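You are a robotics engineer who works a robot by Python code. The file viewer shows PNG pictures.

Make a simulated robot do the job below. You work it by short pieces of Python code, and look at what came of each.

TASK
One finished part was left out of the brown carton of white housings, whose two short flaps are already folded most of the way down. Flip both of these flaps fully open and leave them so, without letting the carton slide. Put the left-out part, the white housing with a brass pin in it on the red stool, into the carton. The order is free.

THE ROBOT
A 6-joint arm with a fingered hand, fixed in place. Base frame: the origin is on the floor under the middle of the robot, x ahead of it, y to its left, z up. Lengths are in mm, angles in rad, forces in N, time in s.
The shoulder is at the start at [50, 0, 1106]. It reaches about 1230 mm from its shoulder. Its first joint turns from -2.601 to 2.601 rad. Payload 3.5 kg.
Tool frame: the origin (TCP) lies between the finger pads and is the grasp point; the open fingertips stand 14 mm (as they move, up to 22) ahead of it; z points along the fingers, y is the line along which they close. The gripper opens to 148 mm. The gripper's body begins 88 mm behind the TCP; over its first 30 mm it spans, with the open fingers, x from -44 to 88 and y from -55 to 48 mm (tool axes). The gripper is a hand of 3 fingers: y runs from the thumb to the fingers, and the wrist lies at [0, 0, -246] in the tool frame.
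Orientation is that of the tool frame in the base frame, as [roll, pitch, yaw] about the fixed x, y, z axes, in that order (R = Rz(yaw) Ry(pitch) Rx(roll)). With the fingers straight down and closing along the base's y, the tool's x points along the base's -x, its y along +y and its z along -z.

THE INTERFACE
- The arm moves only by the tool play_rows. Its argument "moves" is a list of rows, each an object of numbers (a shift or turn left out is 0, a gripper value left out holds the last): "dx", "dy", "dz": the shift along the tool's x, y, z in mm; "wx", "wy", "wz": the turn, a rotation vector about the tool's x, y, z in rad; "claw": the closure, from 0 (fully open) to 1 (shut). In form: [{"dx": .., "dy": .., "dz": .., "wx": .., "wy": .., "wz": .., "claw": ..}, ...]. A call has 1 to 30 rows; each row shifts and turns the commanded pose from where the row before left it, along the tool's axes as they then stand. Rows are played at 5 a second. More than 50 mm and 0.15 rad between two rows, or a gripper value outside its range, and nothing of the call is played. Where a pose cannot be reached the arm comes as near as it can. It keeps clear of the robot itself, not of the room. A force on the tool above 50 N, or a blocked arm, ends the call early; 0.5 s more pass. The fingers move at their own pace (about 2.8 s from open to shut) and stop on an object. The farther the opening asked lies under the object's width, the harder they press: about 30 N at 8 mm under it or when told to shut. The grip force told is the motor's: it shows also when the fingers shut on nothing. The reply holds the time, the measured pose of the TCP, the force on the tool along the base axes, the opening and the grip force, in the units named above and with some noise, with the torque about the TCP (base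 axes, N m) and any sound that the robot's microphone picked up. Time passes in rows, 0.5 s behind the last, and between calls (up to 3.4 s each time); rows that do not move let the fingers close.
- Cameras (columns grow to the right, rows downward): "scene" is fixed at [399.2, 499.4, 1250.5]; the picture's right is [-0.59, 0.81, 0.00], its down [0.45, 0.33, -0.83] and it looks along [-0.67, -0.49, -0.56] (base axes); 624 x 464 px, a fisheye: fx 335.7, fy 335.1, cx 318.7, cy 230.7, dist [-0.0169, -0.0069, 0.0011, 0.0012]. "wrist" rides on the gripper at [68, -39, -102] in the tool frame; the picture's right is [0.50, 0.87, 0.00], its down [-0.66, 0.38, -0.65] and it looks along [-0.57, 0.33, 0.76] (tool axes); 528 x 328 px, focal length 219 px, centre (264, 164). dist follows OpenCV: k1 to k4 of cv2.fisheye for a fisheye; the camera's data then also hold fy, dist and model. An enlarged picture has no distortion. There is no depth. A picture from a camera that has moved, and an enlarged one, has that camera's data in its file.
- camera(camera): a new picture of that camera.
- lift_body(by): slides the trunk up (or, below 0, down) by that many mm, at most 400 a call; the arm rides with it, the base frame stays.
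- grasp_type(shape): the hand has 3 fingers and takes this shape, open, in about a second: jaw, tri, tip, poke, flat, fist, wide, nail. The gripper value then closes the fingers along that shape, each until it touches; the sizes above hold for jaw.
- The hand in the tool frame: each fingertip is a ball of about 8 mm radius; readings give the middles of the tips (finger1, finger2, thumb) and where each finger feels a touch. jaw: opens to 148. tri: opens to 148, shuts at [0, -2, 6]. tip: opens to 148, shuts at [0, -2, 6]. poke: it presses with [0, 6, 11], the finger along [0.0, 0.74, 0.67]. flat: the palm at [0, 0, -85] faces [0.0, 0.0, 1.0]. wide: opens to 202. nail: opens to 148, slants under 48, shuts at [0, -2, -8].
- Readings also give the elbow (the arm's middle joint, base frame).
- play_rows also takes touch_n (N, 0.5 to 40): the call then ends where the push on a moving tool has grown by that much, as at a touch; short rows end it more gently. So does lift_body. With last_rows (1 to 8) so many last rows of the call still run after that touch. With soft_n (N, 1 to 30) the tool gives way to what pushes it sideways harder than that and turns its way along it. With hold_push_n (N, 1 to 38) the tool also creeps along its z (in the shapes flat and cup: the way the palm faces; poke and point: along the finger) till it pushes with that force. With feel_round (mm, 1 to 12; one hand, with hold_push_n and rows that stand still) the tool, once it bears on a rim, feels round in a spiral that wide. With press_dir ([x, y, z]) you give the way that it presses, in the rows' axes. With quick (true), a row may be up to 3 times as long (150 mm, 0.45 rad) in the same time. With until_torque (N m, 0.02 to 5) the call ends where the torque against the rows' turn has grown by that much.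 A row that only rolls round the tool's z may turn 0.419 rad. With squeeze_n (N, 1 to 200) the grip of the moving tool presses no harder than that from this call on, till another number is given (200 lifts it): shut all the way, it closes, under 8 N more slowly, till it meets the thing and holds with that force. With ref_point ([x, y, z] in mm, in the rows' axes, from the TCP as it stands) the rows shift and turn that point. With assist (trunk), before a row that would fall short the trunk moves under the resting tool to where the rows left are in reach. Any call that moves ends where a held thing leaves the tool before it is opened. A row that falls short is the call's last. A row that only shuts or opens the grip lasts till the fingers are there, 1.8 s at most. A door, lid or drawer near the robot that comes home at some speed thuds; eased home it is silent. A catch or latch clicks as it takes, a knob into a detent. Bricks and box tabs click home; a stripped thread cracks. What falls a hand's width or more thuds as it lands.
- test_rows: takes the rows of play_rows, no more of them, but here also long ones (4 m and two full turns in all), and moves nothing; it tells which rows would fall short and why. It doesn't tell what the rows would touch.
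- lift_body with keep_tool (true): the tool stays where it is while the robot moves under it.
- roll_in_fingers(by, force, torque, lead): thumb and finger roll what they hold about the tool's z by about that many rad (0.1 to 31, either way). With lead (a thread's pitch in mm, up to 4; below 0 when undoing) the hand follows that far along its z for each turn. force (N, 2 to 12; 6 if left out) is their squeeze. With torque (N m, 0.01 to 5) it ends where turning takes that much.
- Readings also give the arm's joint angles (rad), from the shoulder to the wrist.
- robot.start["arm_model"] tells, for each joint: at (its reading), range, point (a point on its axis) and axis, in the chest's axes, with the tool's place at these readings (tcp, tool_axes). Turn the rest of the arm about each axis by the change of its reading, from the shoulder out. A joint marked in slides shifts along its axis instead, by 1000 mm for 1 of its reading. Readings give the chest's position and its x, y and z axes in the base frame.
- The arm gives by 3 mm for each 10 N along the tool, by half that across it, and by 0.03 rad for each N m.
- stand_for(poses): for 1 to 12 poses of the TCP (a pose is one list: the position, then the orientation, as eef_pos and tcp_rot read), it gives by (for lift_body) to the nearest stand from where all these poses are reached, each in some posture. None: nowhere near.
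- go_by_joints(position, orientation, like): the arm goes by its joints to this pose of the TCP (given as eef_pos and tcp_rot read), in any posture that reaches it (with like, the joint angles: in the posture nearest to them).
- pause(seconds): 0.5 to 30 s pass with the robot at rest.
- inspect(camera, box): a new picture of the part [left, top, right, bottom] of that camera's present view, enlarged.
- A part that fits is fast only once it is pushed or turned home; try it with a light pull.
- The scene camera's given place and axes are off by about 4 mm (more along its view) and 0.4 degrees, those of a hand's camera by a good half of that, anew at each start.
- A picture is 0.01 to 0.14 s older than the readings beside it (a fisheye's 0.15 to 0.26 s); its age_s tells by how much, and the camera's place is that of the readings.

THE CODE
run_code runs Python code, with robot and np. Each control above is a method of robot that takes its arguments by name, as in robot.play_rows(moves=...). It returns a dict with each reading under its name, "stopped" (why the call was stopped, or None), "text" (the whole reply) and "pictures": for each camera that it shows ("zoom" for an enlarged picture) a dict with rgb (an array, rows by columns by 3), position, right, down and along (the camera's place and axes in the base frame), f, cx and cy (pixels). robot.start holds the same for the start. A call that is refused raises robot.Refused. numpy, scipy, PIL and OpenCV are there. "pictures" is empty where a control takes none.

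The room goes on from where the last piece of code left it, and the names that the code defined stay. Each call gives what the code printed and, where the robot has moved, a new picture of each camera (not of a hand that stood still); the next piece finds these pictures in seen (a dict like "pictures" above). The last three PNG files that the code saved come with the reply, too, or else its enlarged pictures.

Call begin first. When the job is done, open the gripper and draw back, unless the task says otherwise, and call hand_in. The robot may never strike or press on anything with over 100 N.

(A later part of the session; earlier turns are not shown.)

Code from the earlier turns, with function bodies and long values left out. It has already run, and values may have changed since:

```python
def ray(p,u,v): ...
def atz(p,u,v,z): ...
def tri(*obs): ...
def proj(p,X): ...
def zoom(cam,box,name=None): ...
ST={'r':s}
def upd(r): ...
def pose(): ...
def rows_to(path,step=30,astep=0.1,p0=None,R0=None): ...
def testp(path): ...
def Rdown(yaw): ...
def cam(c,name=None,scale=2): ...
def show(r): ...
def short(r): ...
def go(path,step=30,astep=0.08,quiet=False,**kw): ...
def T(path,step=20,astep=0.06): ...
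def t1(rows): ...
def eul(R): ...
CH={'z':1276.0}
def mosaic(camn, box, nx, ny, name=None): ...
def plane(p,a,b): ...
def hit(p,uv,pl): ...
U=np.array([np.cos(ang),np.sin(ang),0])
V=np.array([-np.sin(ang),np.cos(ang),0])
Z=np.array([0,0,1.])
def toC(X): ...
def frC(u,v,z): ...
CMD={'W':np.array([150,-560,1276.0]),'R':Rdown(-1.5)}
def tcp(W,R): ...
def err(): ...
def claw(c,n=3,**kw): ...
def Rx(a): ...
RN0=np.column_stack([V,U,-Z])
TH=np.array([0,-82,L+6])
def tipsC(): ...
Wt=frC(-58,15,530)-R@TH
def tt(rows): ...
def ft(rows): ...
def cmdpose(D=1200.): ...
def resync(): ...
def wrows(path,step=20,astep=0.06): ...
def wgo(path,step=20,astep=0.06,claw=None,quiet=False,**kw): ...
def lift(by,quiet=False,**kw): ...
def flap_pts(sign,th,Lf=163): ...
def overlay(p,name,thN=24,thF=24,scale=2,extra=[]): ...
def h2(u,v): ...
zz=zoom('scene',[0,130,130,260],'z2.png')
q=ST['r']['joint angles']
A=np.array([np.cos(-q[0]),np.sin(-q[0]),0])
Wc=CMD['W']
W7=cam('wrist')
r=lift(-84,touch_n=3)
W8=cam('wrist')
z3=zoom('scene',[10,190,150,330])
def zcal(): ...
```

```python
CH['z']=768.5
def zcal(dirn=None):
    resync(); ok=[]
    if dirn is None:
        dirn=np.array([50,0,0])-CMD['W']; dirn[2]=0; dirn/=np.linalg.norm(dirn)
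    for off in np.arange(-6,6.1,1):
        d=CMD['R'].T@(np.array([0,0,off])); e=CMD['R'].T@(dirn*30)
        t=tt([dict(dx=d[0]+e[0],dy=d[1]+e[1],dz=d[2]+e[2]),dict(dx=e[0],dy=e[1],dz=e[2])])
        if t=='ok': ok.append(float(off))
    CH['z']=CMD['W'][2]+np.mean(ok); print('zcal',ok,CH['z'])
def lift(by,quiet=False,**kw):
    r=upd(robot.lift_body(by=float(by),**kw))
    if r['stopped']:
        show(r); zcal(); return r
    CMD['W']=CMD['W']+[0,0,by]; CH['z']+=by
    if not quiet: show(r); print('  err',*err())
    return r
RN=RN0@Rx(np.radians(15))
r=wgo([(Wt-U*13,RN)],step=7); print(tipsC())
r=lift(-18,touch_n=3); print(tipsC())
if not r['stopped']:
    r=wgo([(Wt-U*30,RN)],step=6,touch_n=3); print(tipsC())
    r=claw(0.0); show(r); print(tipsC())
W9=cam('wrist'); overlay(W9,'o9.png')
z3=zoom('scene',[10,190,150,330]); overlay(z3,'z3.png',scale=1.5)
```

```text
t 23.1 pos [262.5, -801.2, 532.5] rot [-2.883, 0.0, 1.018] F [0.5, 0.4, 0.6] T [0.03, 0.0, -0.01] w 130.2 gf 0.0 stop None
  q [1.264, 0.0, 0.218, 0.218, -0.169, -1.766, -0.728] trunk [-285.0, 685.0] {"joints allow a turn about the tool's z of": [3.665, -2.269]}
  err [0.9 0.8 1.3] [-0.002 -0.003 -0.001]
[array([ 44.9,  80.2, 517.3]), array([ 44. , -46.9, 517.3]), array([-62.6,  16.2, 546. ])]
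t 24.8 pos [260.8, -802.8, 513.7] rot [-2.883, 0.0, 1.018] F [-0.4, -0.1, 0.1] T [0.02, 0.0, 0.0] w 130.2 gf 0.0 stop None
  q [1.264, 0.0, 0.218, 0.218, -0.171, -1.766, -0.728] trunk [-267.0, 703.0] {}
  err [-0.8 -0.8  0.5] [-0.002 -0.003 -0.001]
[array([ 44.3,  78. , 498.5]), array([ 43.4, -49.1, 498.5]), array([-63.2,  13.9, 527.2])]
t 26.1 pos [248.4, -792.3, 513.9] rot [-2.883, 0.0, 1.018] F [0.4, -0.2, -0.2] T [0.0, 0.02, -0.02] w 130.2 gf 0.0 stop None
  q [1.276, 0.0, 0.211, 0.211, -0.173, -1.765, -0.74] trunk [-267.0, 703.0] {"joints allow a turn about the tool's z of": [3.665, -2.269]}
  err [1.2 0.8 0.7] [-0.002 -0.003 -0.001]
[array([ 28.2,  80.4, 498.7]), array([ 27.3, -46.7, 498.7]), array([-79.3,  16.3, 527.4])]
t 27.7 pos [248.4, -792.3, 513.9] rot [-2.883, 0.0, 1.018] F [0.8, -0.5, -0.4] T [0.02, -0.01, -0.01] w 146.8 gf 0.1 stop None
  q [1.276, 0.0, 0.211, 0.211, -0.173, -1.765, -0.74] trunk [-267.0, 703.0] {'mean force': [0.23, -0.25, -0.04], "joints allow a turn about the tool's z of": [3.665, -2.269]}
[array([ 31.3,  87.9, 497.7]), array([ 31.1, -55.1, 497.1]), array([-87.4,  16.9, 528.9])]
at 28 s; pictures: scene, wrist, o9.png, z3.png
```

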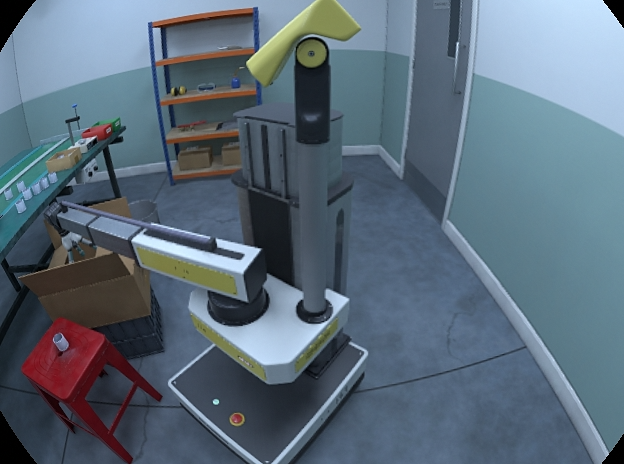

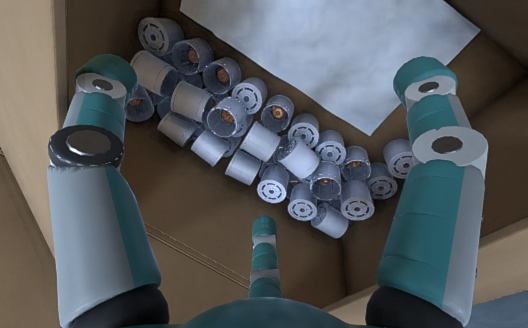

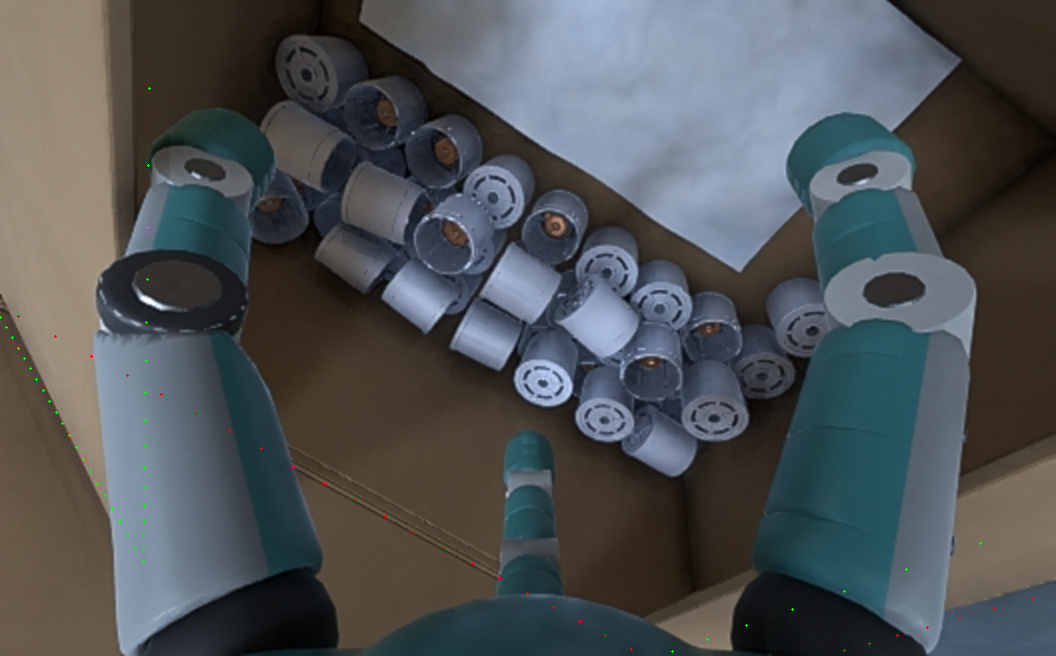

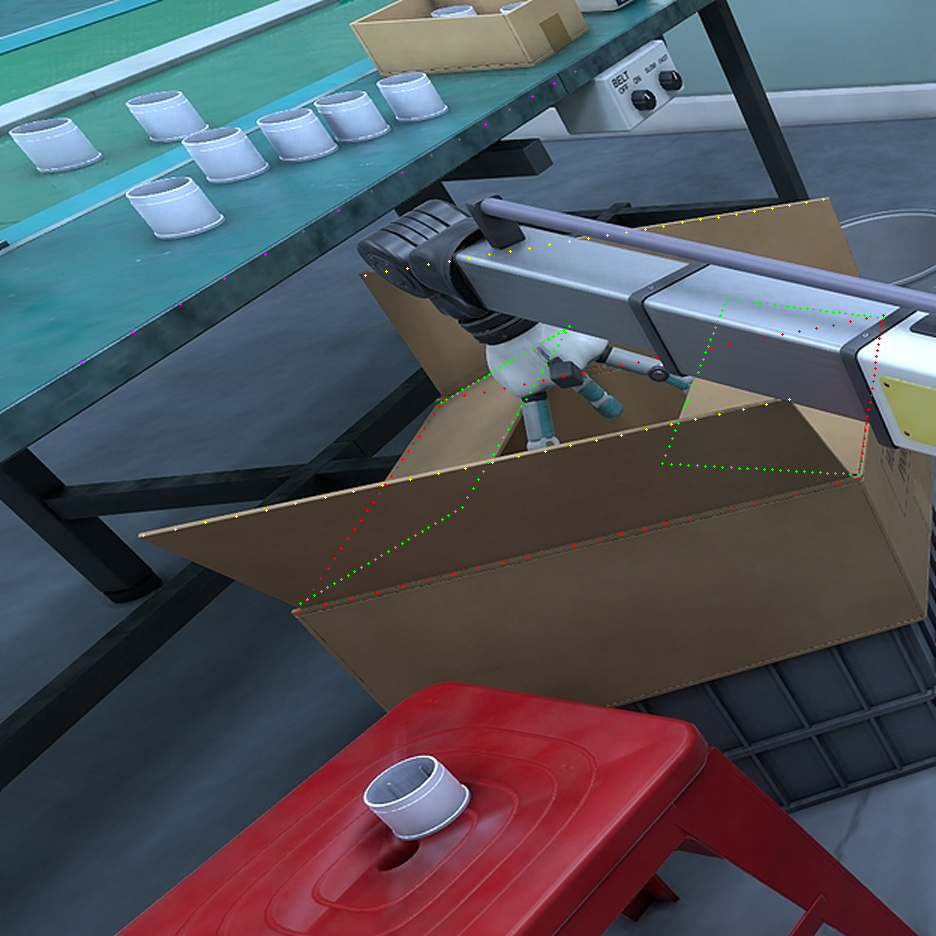

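```python
def thumbpose(sign,r_,al,v,R0,THv=TH):
    al=np.radians(al); X=frC(sign*(227.3-r_*np.cos(al)),v,494+r_*np.sin(al))
    rad=np.hypot(THv[1],THv[2]); b=np.arctan2(-THv[1],THv[2])
    phi=np.arccos((CH['z']-X[2])/rad)-b
    R=R0@Rx(phi); return X-R@THv,R,np.degrees(phi)
path=[]
for r_,al in [(141,19),(138,25),(136,32),(135,40),(135,48),(135,56)]:
    W_,R_,ph=thumbpose(-1,r_,al,15,RN0); path.append((W_,R_)); print(r_,al,round(ph,1),toC(W_))
r=wgo(path,step=8,astep=0.035,touch_n=4); print(tipsC())
r=upd(robot.pause(seconds=1)); show(r)
Wa=cam('wrist'); overlay(Wa,'o9.png',thN=60)
z3=zoom('scene',[10,190,150,330]); overlay(z3,'z3.png',scale=1.5,thN=60)
```

```text
141 19 19.2 [ 66.414  15.    750.5  ]
138 25 23.5 [ 73.276  15.    750.5  ]
136 32 27.8 [ 77.935  15.    750.5  ]
135 40 32.1 [ 79.268  15.    750.5  ]
135 48 35.8 [ 76.776  15.    750.5  ]
135 56 38.9 [ 69.942  15.    750.5  ]
NOT PLAYED: would fall short: row 16 (row 16: joint 5 at its end (1 is at the shoulder); short by 6.0 mm and 0.035 rad; no clear posture reaches the last pose from here; with assist the robot looks for a place from which the rows are in reach)
fingertips at the last pose, as now bent (base frame): [[243.0, -707.0, 528.0], [168.0, -828.0, 528.0], [124.0, -718.0, 606.0]]
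[array([ 31.3,  87.9, 497.7]), array([ 31.1, -55.1, 497.1]), array([-87.4,  16.9, 528.9])]
t 28.7 pos [248.4, -792.4, 513.9] rot [-2.883, 0.0, 1.018] F [0.2, -0.5, 0.3] T [0.03, -0.02, 0.0] w 146.4 gf 0.1 stop None
  q [1.276, 0.0, 0.211, 0.211, -0.173, -1.765, -0.74] trunk [-267.0, 703.0] {'mean force': [0.17, 0.16, 0.18]}
at 29 s; pictures: scene, wrist, o9.png, z3.png
```

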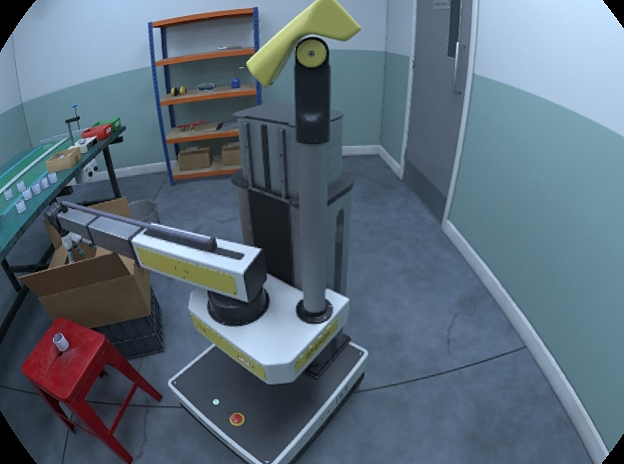

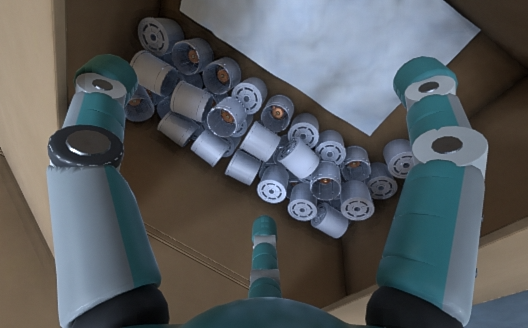

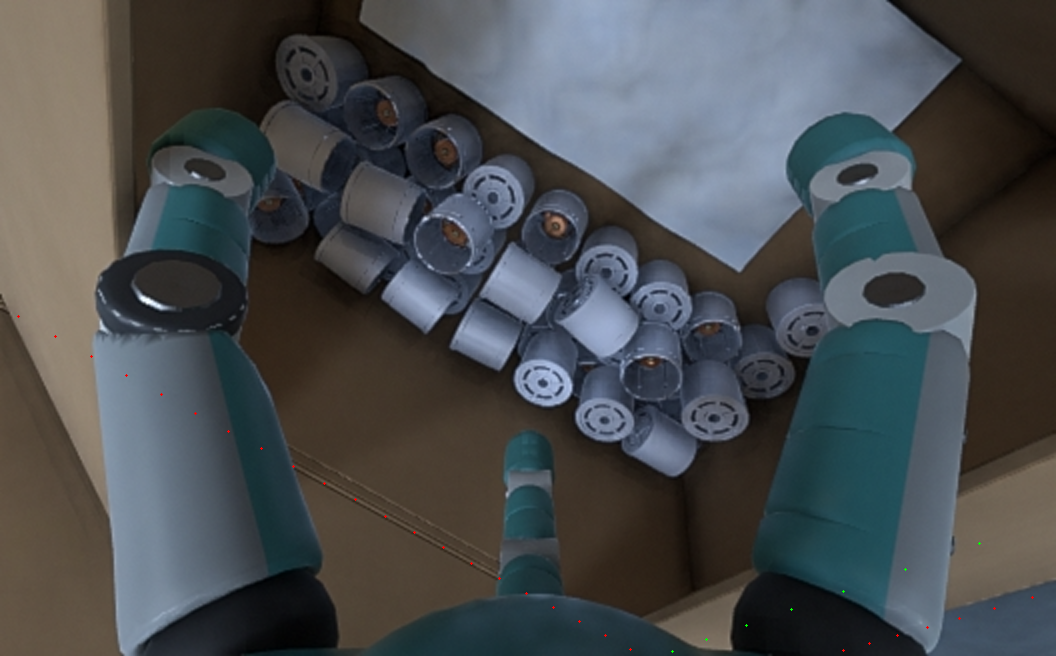

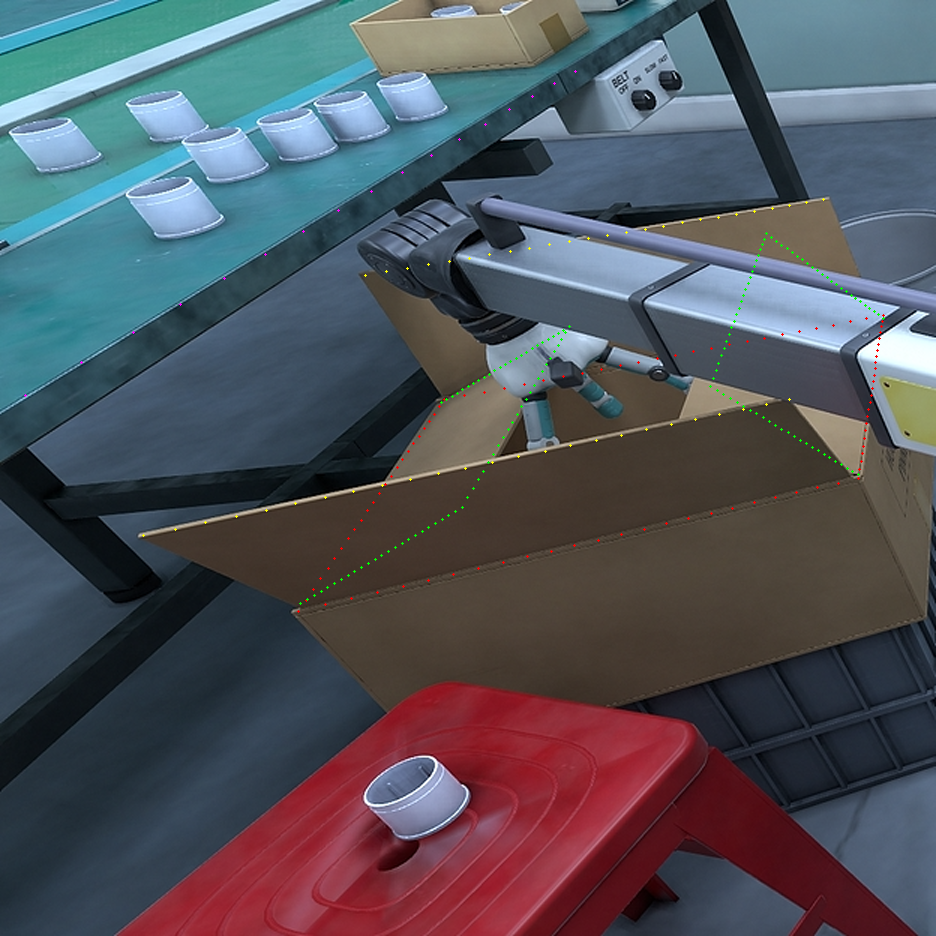

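```python
def polar(sign,i=2):
    t=tipsC()[i]; du=227.3-sign*t[0]; dz=t[2]-494; return round(np.hypot(du,dz),1),round(np.degrees(np.arctan2(dz,du))%360,1)
def arc(sign,pts,v,R0,**kw):
    path=[thumbpose(sign,r_,al,v,R0)[:2] for r_,al in pts]
    return wgo(path,step=8,astep=0.035,**kw)
ok=True
for pt in [(138,20),(133,29),(131,38)]:
    r=arc(-1,[pt],15,RN0,touch_n=4); print(polar(-1))
    if r is None or r['stopped']: ok=False;break
    r=lift(14,touch_n=4); print(polar(-1))
    if r['stopped']: ok=False;break
if ok: r=arc(-1,[(136,48),(135,56)],15,RN0,touch_n=4); print(polar(-1))
r=upd(robot.pause(seconds=1)); show(r)
Wa=cam('wrist'); overlay(Wa,'o9.png',thN=60)
z3=zoom('scene',[10,190,150,330]); overlay(z3,'z3.png',scale=1.5,thN=60)
```

```text
t 29.9 pos [239.1, -787.4, 519.2] rot [-2.797, 0.0, 1.017] F [-0.5, -0.3, -0.5] T [0.0, 0.06, 0.01] w 147.1 gf 0.0 stop None
  q [1.269, 0.0, 0.215, 0.215, -0.23, -1.827, -0.745] trunk [-267.0, 703.0] {'touch': [None, None, [-0.1, -84.6, -24.5]], "joints allow a turn about the tool's z of": [0.0, 0.0]}
  err [ 1.4 -0.1  0. ] [ 0.     0.001 -0.002]
(np.float64(140.0), np.float64(19.6))
t 31.6 pos [239.1, -786.9, 534.8] rot [-2.797, 0.0, 1.017] F [0.4, -0.3, 0.1] T [-0.03, 0.01, -0.01] w 147.4 gf 0.1 stop None
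  q [1.269, 0.0, 0.215, 0.215, -0.23, -1.827, -0.745] trunk [-281.0, 689.0] {}
  err [1.4 0.4 1.6] [ 0.     0.001 -0.002]
(np.float64(145.1), np.float64(25.7))
t 32.6 pos [225.8, -779.5, 534.1] rot [-2.776, 0.003, 1.018] F [0.9, 0.5, -0.8] T [0.04, 0.02, 0.0] w 146.9 gf 0.0 stop None
  q [1.276, 0.0, 0.211, 0.211, -0.25, -1.84, -0.757] trunk [-281.0, 689.0] {'touch': [None, None, [0.7, -83.9, -25.5]], "joints allow a turn about the tool's z of": [3.665, -2.094]}
  err [-0.1  0.5 -0.8] [-0.002  0.003 -0.001]
(np.float64(133.0), np.float64(28.6))
t 34.1 pos [224.6, -780.5, 549.9] rot [-2.778, 0.002, 1.016] F [0.4, -0.4, -0.2] T [0.0, 0.0, 0.0] w 146.7 gf 0.2 stop None
  q [1.278, 0.0, 0.211, 0.211, -0.248, -1.84, -0.757] trunk [-295.0, 675.0] {}
  err [-1.3 -0.5  1. ] [-0.002  0.001 -0.003]
(np.float64(141.6), np.float64(35.1))
t 35.3 pos [214.8, -772.1, 550.4] rot [-2.769, -0.004, 1.019] F [0.3, -0.4, -0.2] T [-0.02, 0.07, -0.01] w 146.7 gf 0.0 stop None
  q [1.286, 0.0, 0.208, 0.208, -0.253, -1.845, -0.768] trunk [-295.0, 675.0] {'touch': [None, None, [-0.3, -84.6, -25.8]], "joints allow a turn about the tool's z of": [3.665, -2.094]}
  err [0.3 0.9 0.4] [ 0.001 -0.006 -0.   ]
(np.float64(130.6), np.float64(38.3))
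t 36.6 pos [215.3, -772.1, 564.0] rot [-2.77, -0.002, 1.019] F [0.1, 0.6, 0.1] T [0.01, 0.02, -0.01] w 147.1 gf 0.0 stop None
  q [1.286, 0.0, 0.208, 0.208, -0.253, -1.845, -0.77] trunk [-309.0, 661.0] {}
  err [ 0.8  0.9 -0. ] [-0.001 -0.006 -0.   ]
(np.float64(139.7), np.float64(42.6))
t 38.5 pos [188.6, -756.3, 575.3] rot [-2.669, 0.002, 1.02] F [-0.5, 0.0, -0.8] T [-0.01, -0.03, -0.02] w 147.4 gf 0.0 stop None
  q [1.29, 0.0, 0.204, 0.204, -0.333, -1.913, -0.796] trunk [-309.0, 661.0] {'touch': [None, None, [0.2, -90.4, 5.7]], "joints allow a turn about the tool's z of": [3.665, -2.094]}
  err [0.1 0.7 1.4] [-0.002  0.     0.001]
(np.float64(136.0), np.float64(56.7))
t 39.5 pos [188.6, -756.4, 575.3] rot [-2.669, 0.002, 1.02] F [0.5, -0.4, -0.4] T [-0.01, -0.01, 0.04] w 147.4 gf 0.0 stop None
  q [1.29, 0.0, 0.204, 0.204, -0.333, -1.913, -0.796] trunk [-309.0, 661.0] {'mean force': [0.31, -0.17, -0.2]}
at 40 s; pictures: scene, wrist, o9.png, z3.png
```

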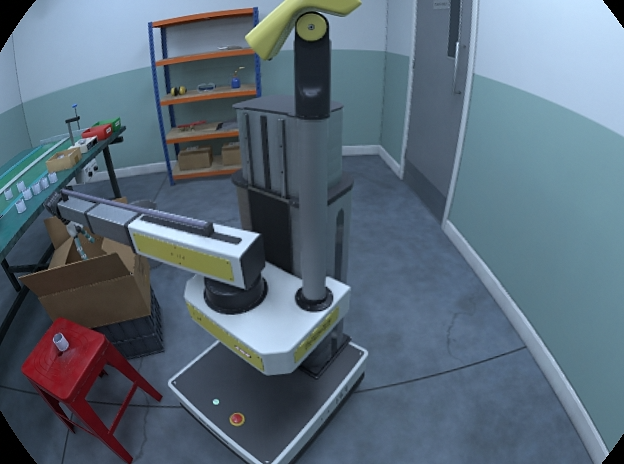

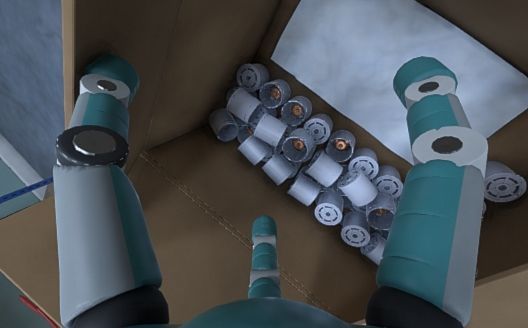

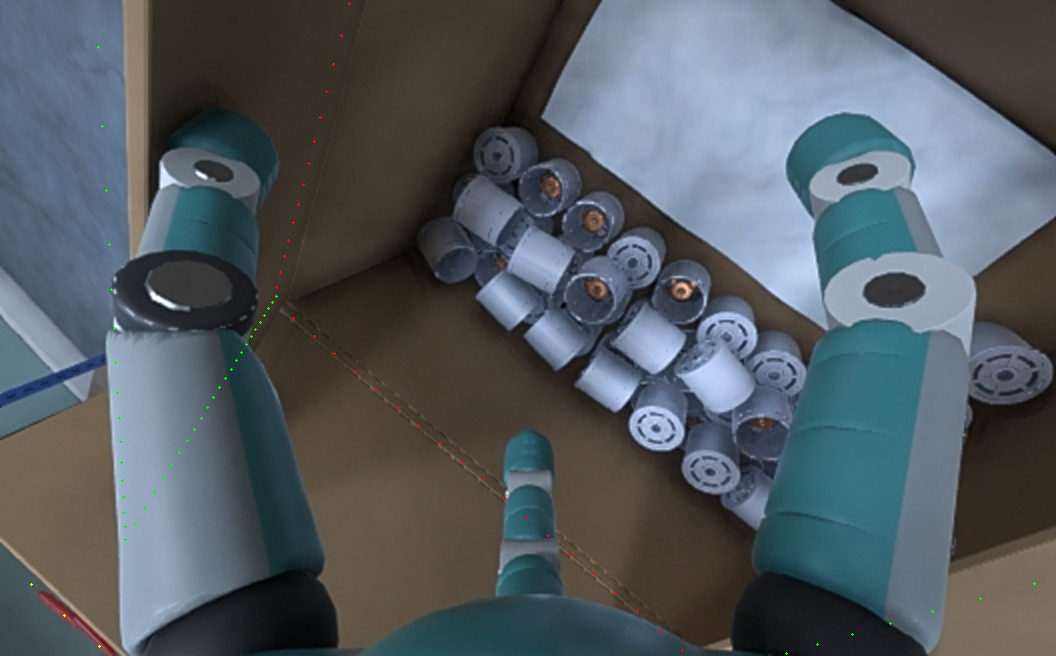

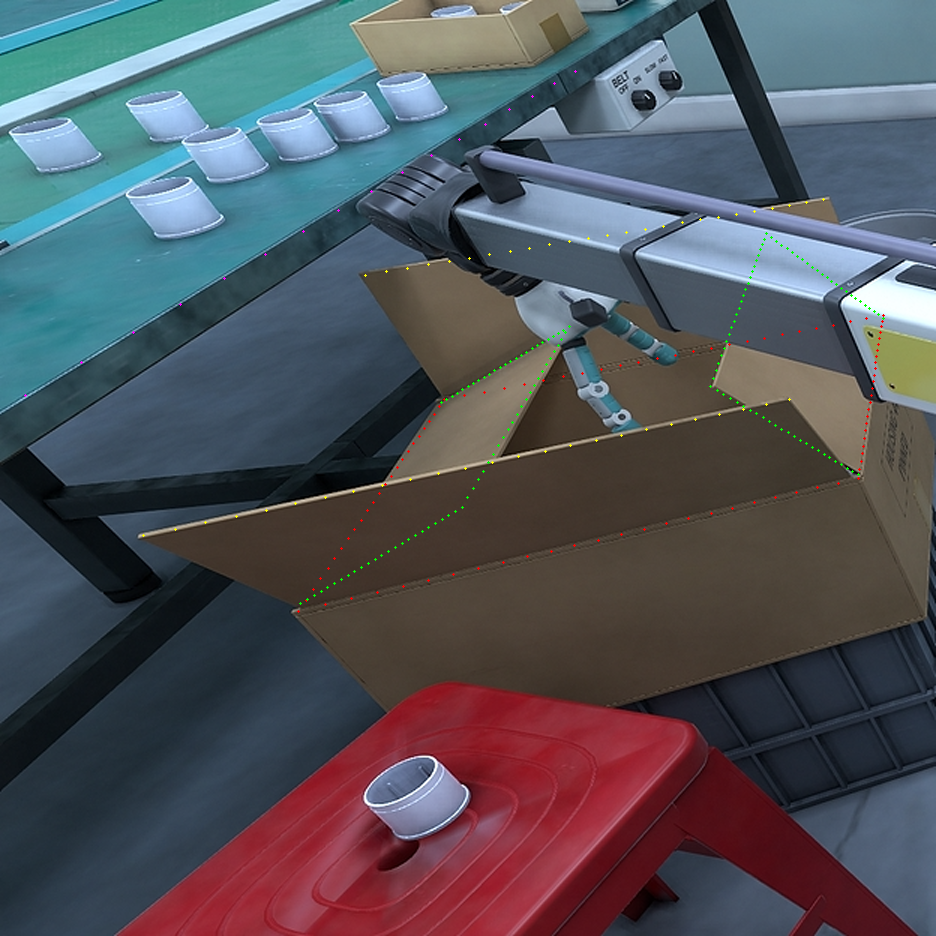

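```python
r=arc(-1,[(133,65),(131,75),(130,85),(130,95)],15,RN0,touch_n=4); print(polar(-1))
r=upd(robot.pause(seconds=1)); show(r)
if not r['stopped']:
    r=arc(-1,[(130,a) for a in (104,113,122,131)],15,RN0,touch_n=4); print(polar(-1),tipsC())
    r=upd(robot.pause(seconds=1)); show(r)
Wa=cam('wrist'); overlay(Wa,'o9.png',thN=135)
z3=zoom('scene',[10,180,200,340]); overlay(z3,'z3.png',scale=1.5,thN=135)
```

```text
t 43.6 pos [110.7, -710.0, 586.3] rot [-2.58, 0.005, 1.019] F [0.3, 0.2, -0.2] T [0.01, 0.0, 0.03] w 146.5 gf 0.0 stop None
  q [1.353, 0.0, 0.178, 0.178, -0.428, -1.95, -0.883] trunk [-309.0, 661.0] {"joints allow a turn about the tool's z of": [3.84, -2.094]}
  err [-1.2 -0.1  1.5] [-0.005  0.001 -0.   ]
(np.float64(130.7), np.float64(95.0))
t 44.6 pos [111.1, -710.0, 586.3] rot [-2.58, 0.005, 1.019] F [-0.1, 0.3, 0.1] T [-0.02, -0.02, 0.02] w 146.8 gf 0.0 stop None
  q [1.353, 0.0, 0.178, 0.178, -0.428, -1.95, -0.883] trunk [-309.0, 661.0] {'mean force': [0.55, 0.14, 0.14]}
t 48.1 pos [52.1, -674.5, 565.8] rot [-2.744, 0.003, 1.019] F [-0.2, -0.4, -0.4] T [-0.01, -0.03, -0.02] w 147.1 gf 0.0 stop None
  q [1.456, 0.0, 0.145, 0.145, -0.319, -1.81, -0.942] trunk [-309.0, 661.0] {"joints allow a turn about the tool's z of": [0.0, 0.0]}
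  err [-1.4 -0.5 -0.1] [-0.002  0.002 -0.   ]
(np.float64(131.1), np.float64(131.0)) [array([-200.3,   85.4,  544.3]), array([-200.4,  -57.6,  544.1]), array([-313.3,   13.1,  592.9])]
t 49.1 pos [52.1, -674.4, 565.8] rot [-2.744, 0.003, 1.019] F [0.0, 0.3, -0.3] T [-0.02, 0.03, 0.0] w 147.1 gf 0.1 stop None
  q [1.456, 0.0, 0.145, 0.145, -0.318, -1.81, -0.942] trunk [-309.0, 661.0] {'mean force': [-0.1, 0.41, 0.17]}
at 49 s; pictures: scene, wrist, o9.png, z3.png
```

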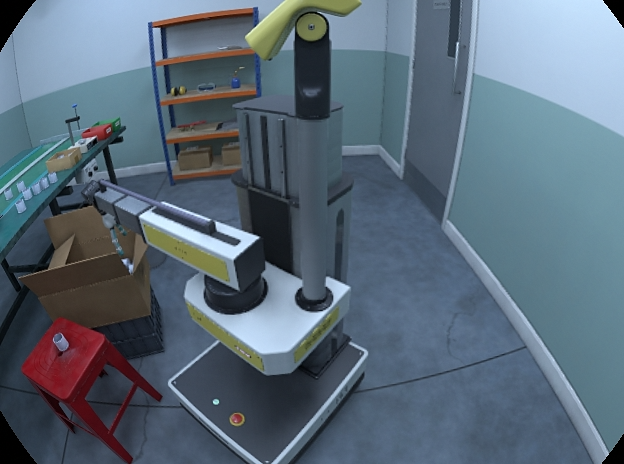

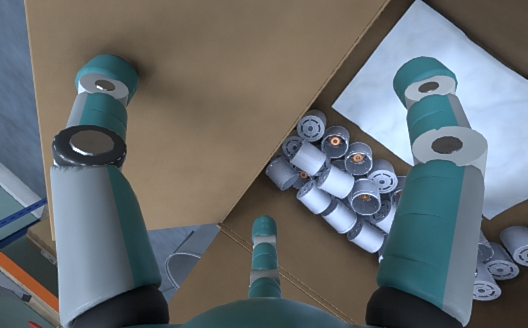

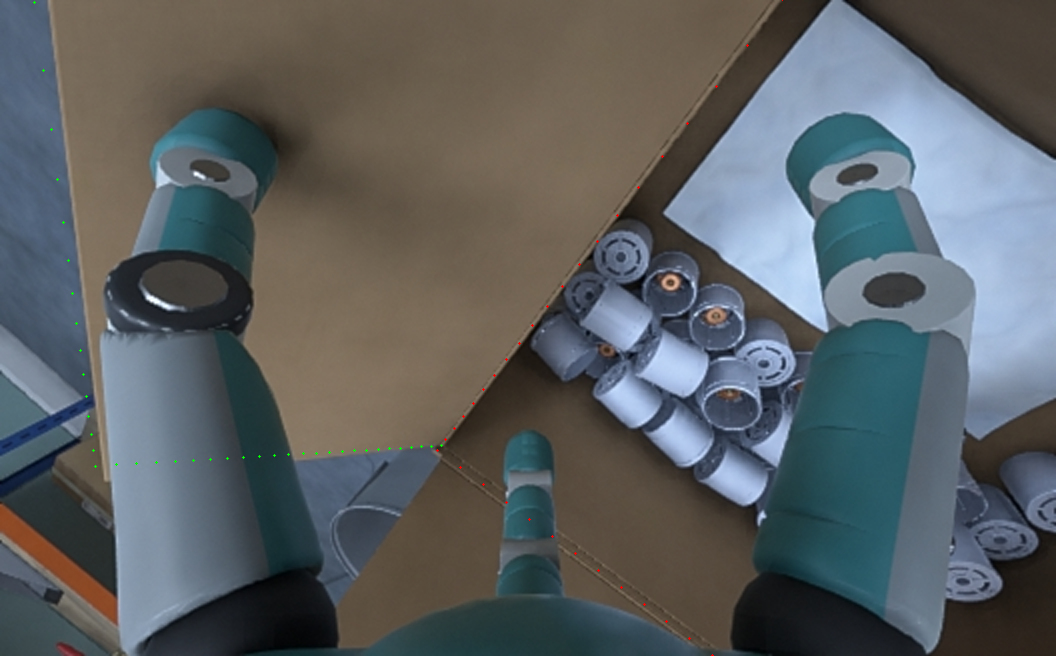

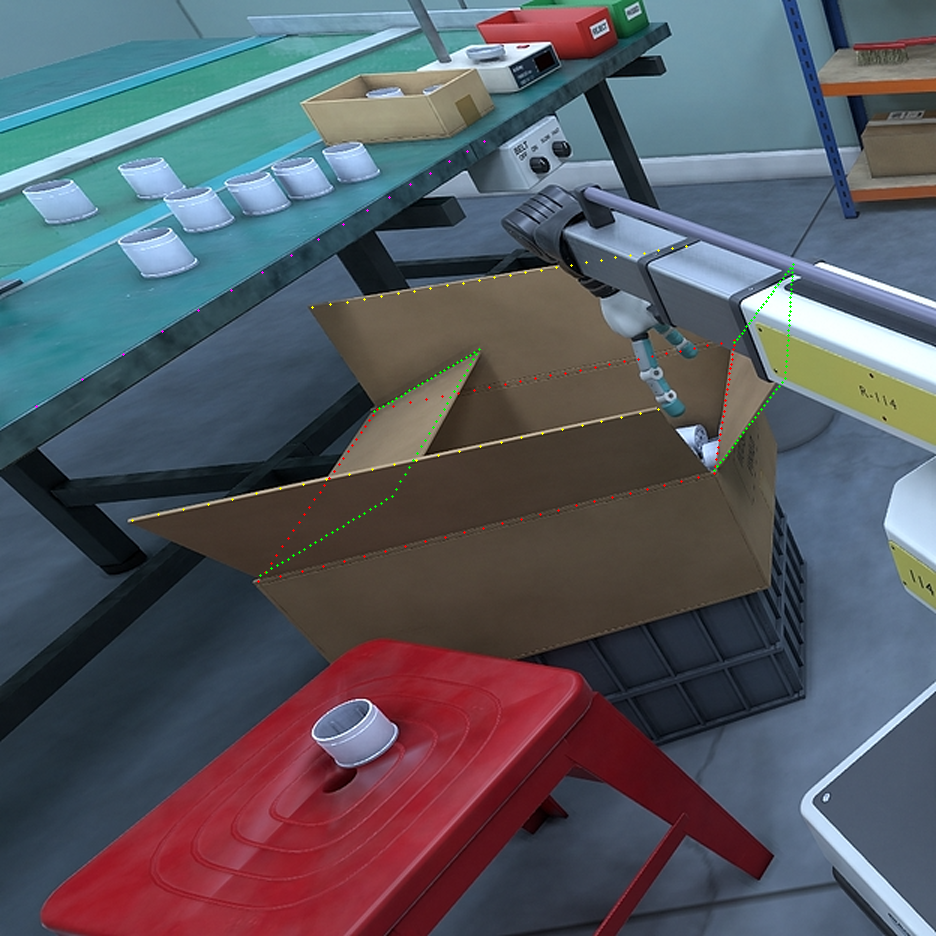

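```python
r=arc(-1,[(130,a) for a in (122,113,104,95,85)],15,RN0); print(polar(-1),tipsC())
r=upd(robot.pause(seconds=2)); show(r)
Wa=cam('wrist'); overlay(Wa,'o9.png',thN=120)
z3=zoom('scene',[10,180,200,340]); overlay(z3,'z3.png',scale=1.5,thN=120)
```

```text
t 52.7 pos [131.1, -720.1, 586.4] rot [-2.576, 0.003, 1.021] F [-0.7, 0.0, 0.1] T [-0.01, -0.05, 0.01] w 147.1 gf 0.1 stop None
  q [1.332, 0.0, 0.187, 0.187, -0.419, -1.958, -0.864] trunk [-309.0, 661.0] {"joints allow a turn about the tool's z of": [3.84, -2.094]}
  err [-0.1  1.7  1.6] [-0.001  0.003  0.002]
(np.float64(132.5), np.float64(85.3)) [array([-113.3,   88. ,  559.3]), array([-113.2,  -55. ,  559.1]), array([-216.5,   15.6,  626.1])]
t 54.7 pos [131.0, -720.1, 586.3] rot [-2.576, 0.003, 1.021] F [-0.7, 0.1, 0.3] T [0.02, 0.03, -0.02] w 147.1 gf 0.1 stop None
  q [1.332, 0.0, 0.187, 0.187, -0.419, -1.958, -0.864] trunk [-309.0, 661.0] {'mean force': [-0.04, -0.15, 0.06]}
at 55 s; pictures: scene, wrist, o9.png, z3.png
```

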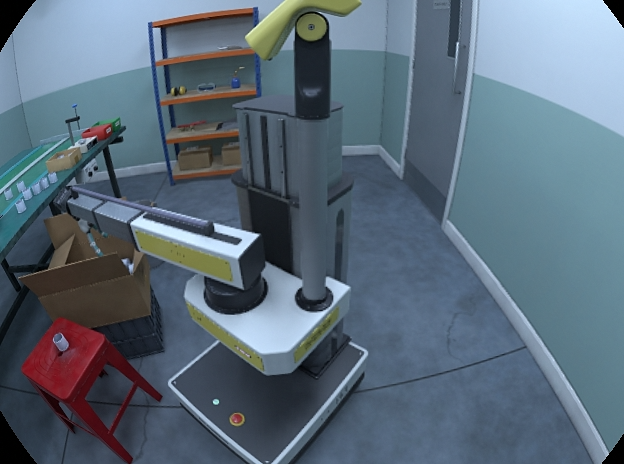

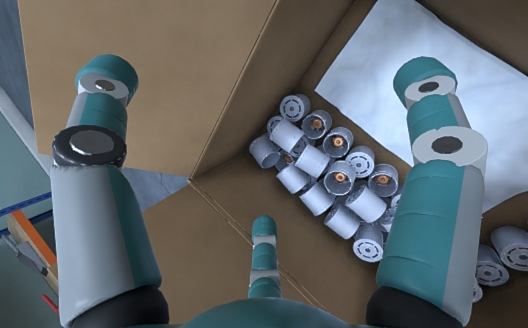

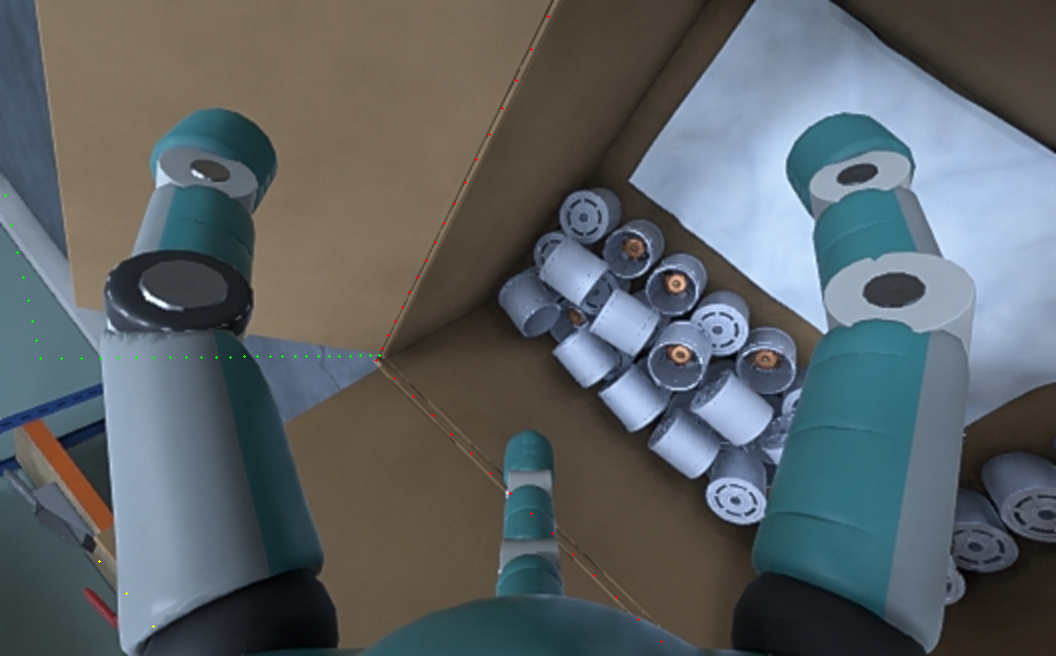

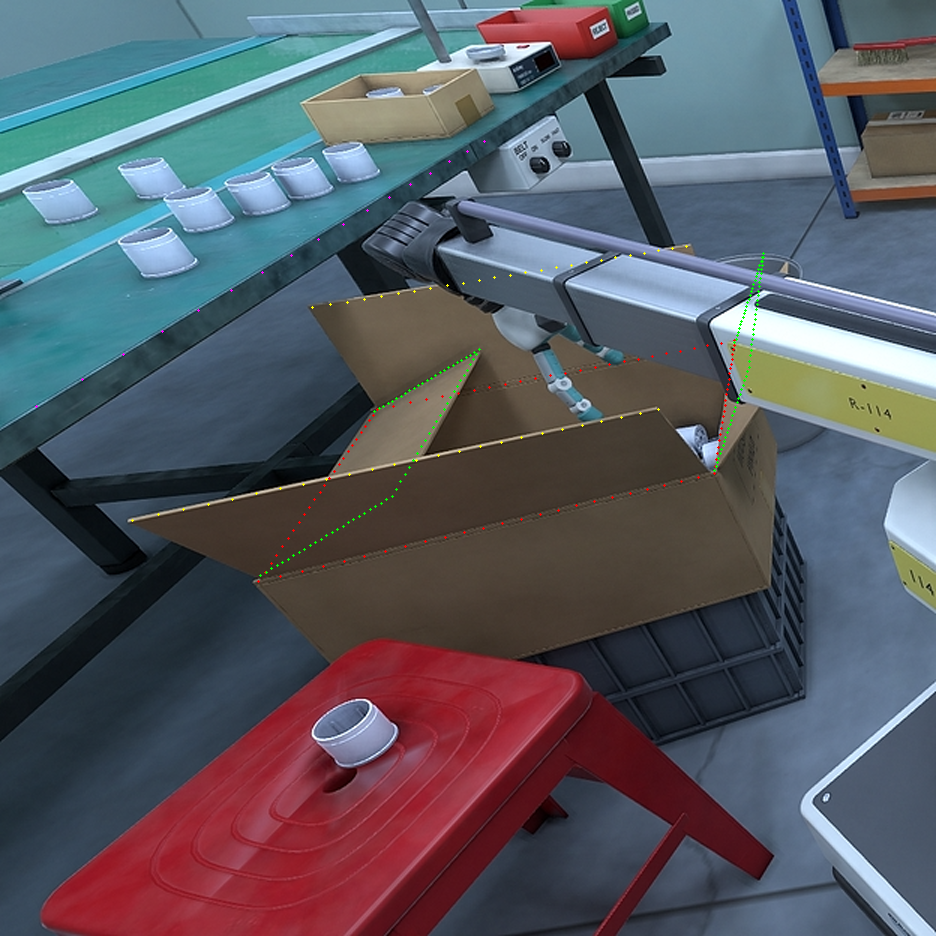

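```python
def flapangle(p,sign,vside,uv):
    X=hit(p,uv,(frC(0,vside*160,0),V)); c=toC(X); du=227.3-sign*c[0]; dz=c[2]-494
    return round(np.degrees(np.arctan2(dz,du))%360,1),round(np.hypot(du,dz),1)
print(flapangle(Wa,-1,-1,h2(75,307)))
r=arc(-1,[(130,a) for a in (95,105,115,122)],15,RN0,quiet=True)
r=arc(-1,[(130,a) for a in (131,140,148,155,160)]+[(130,164)],15,RN0,touch_n=2.5); print(polar(-1),tipsC())
r=upd(robot.pause(seconds=1)); show(r)
Wa=cam('wrist'); overlay(Wa,'o9.png',thN=168)
z3=zoom('scene',[10,180,200,340]); overlay(z3,'z3.png',scale=1.5,thN=168)
```

```text
(np.float64(132.3), np.float64(158.3))
t 58.9 pos [41.8, -666.2, 559.6] rot [-2.837, 0.002, 1.019] F [0.1, 0.0, 0.1] T [-0.01, 0.0, 0.02] w 147.1 gf 0.1 stop None
  q [1.492, 0.0, 0.133, 0.133, -0.251, -1.747, -0.962] trunk [-309.0, 661.0] {'out of reach, approached as far as the arm can': "row 7 (row 7: the arm can't take that pose from this posture; short by 5.0 mm and 0.035 rad)", "joints allow a turn about the tool's z of": [3.84, -1.92]}
(np.float64(132.5), np.float64(139.9)) [array([-211.6,   87.1,  541.5]), array([-211.6,  -55.9,  541.2]), array([-328.6,   14.8,  579.4])]
t 59.9 pos [42.0, -666.4, 559.5] rot [-2.837, 0.002, 1.019] F [-0.3, 0.5, 0.0] T [0.02, 0.03, -0.03] w 147.1 gf 0.1 stop None
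  q [1.492, 0.0, 0.134, 0.134, -0.251, -1.747, -0.962] trunk [-309.0, 661.0] {'mean force': [-0.07, -0.08, -0.07]}
at 60 s; pictures: scene, wrist, o9.png, z3.png
```

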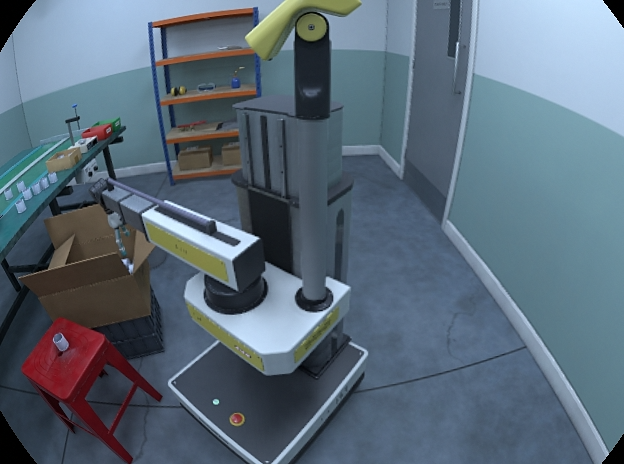

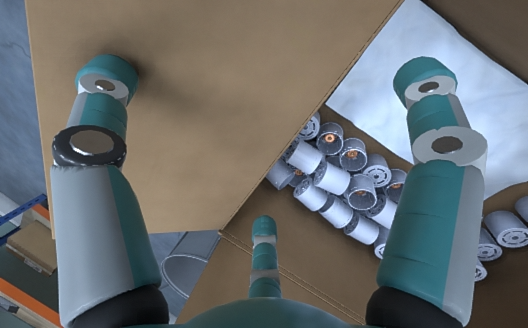

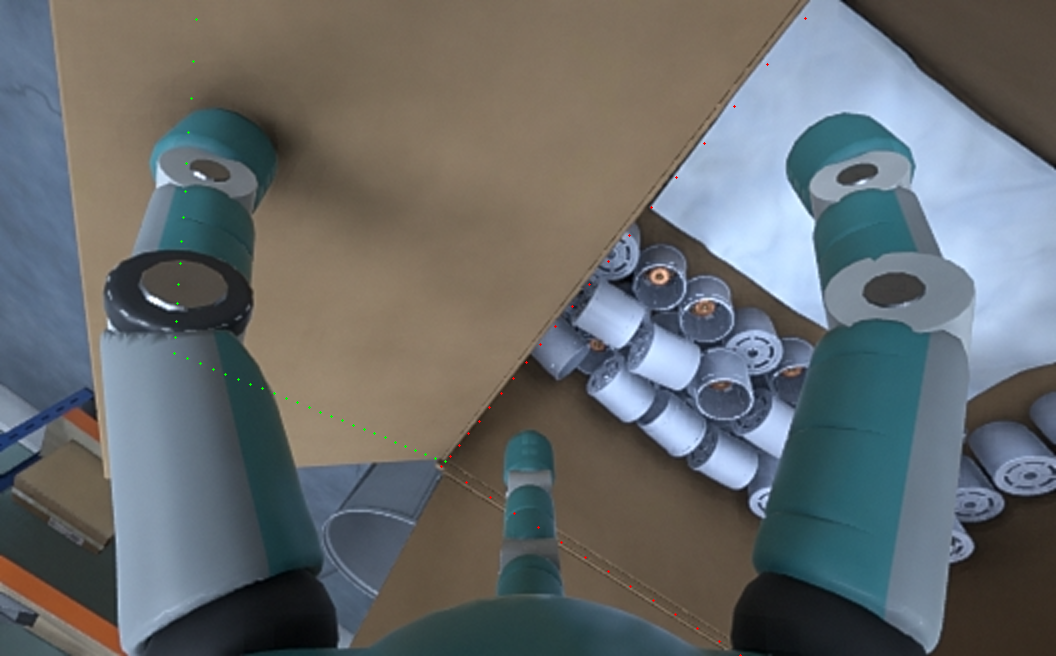

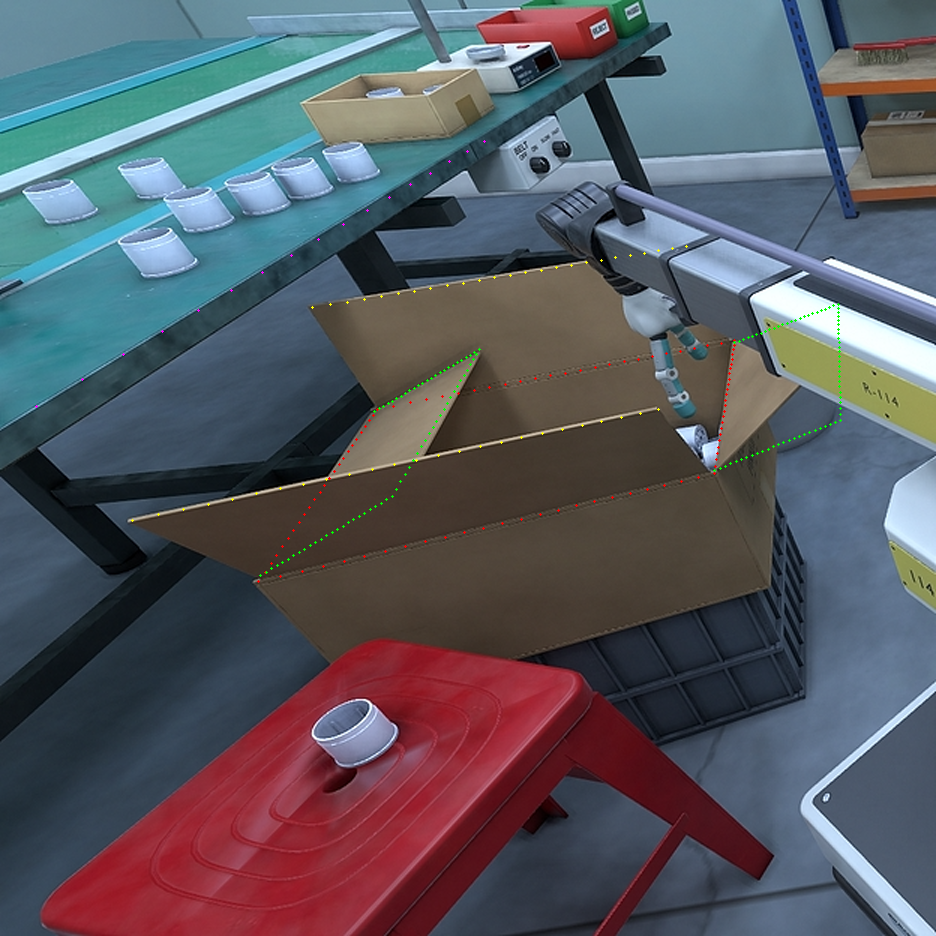

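```python
print(CH,CMD['W'],r['chest position']); zcal(); print(CMD['W'],eul(CMD['R']))
r=arc(-1,[(130,a) for a in (148,155,160)]+[(130,164)],15,RN0,touch_n=2.5); print(polar(-1),tipsC())
r=upd(robot.pause(seconds=1)); show(r)
Wa=cam('wrist'); overlay(Wa,'o9.png',thN=168)
z3=zoom('scene',[10,180,200,340]); overlay(z3,'z3.png',scale=1.5,thN=168)
```

```text
{'z': 792.5} [ 104.511 -705.463  795.346] [-0.2, 0.8, 793.8]
zcal [-3.0, -2.0, -1.0, 0.0, 1.0] 794.3462612819328
[ 104.511 -705.463  795.346] [-2.8388242093194833, 1.9534844352131486e-05, 1.019597351944613]
t 64.6 pos [19.5, -653.9, 556.8] rot [2.867, -0.001, 1.019] F [-0.1, 0.7, -0.1] T [0.02, -0.02, -0.01] w 147.1 gf 0.0 stop None
  q [1.712, 0.0, 0.093, 0.093, 0.253, -1.463, -1.175] trunk [-309.0, 661.0] {"joints allow a turn about the tool's z of": [4.189, -1.745]}
  err [ 0.4 -1.1 -1.1] [ 0.001  0.    -0.   ]
(np.float64(129.5), np.float64(164.0)) [array([-233.3,   85.9,  562.1]), array([-233. ,  -57.1,  561.5]), array([-351.8,   13.5,  529.6])]
t 65.6 pos [19.4, -653.9, 556.8] rot [2.867, -0.001, 1.019] F [-0.1, 0.2, 0.4] T [-0.02, -0.02, 0.02] w 147.1 gf 0.0 stop None
  q [1.712, 0.0, 0.093, 0.093, 0.251, -1.463, -1.175] trunk [-309.0, 661.0] {'mean force': [-0.15, -0.26, 0.04]}
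at 66 s; pictures: scene, wrist, o9.png, z3.png
```

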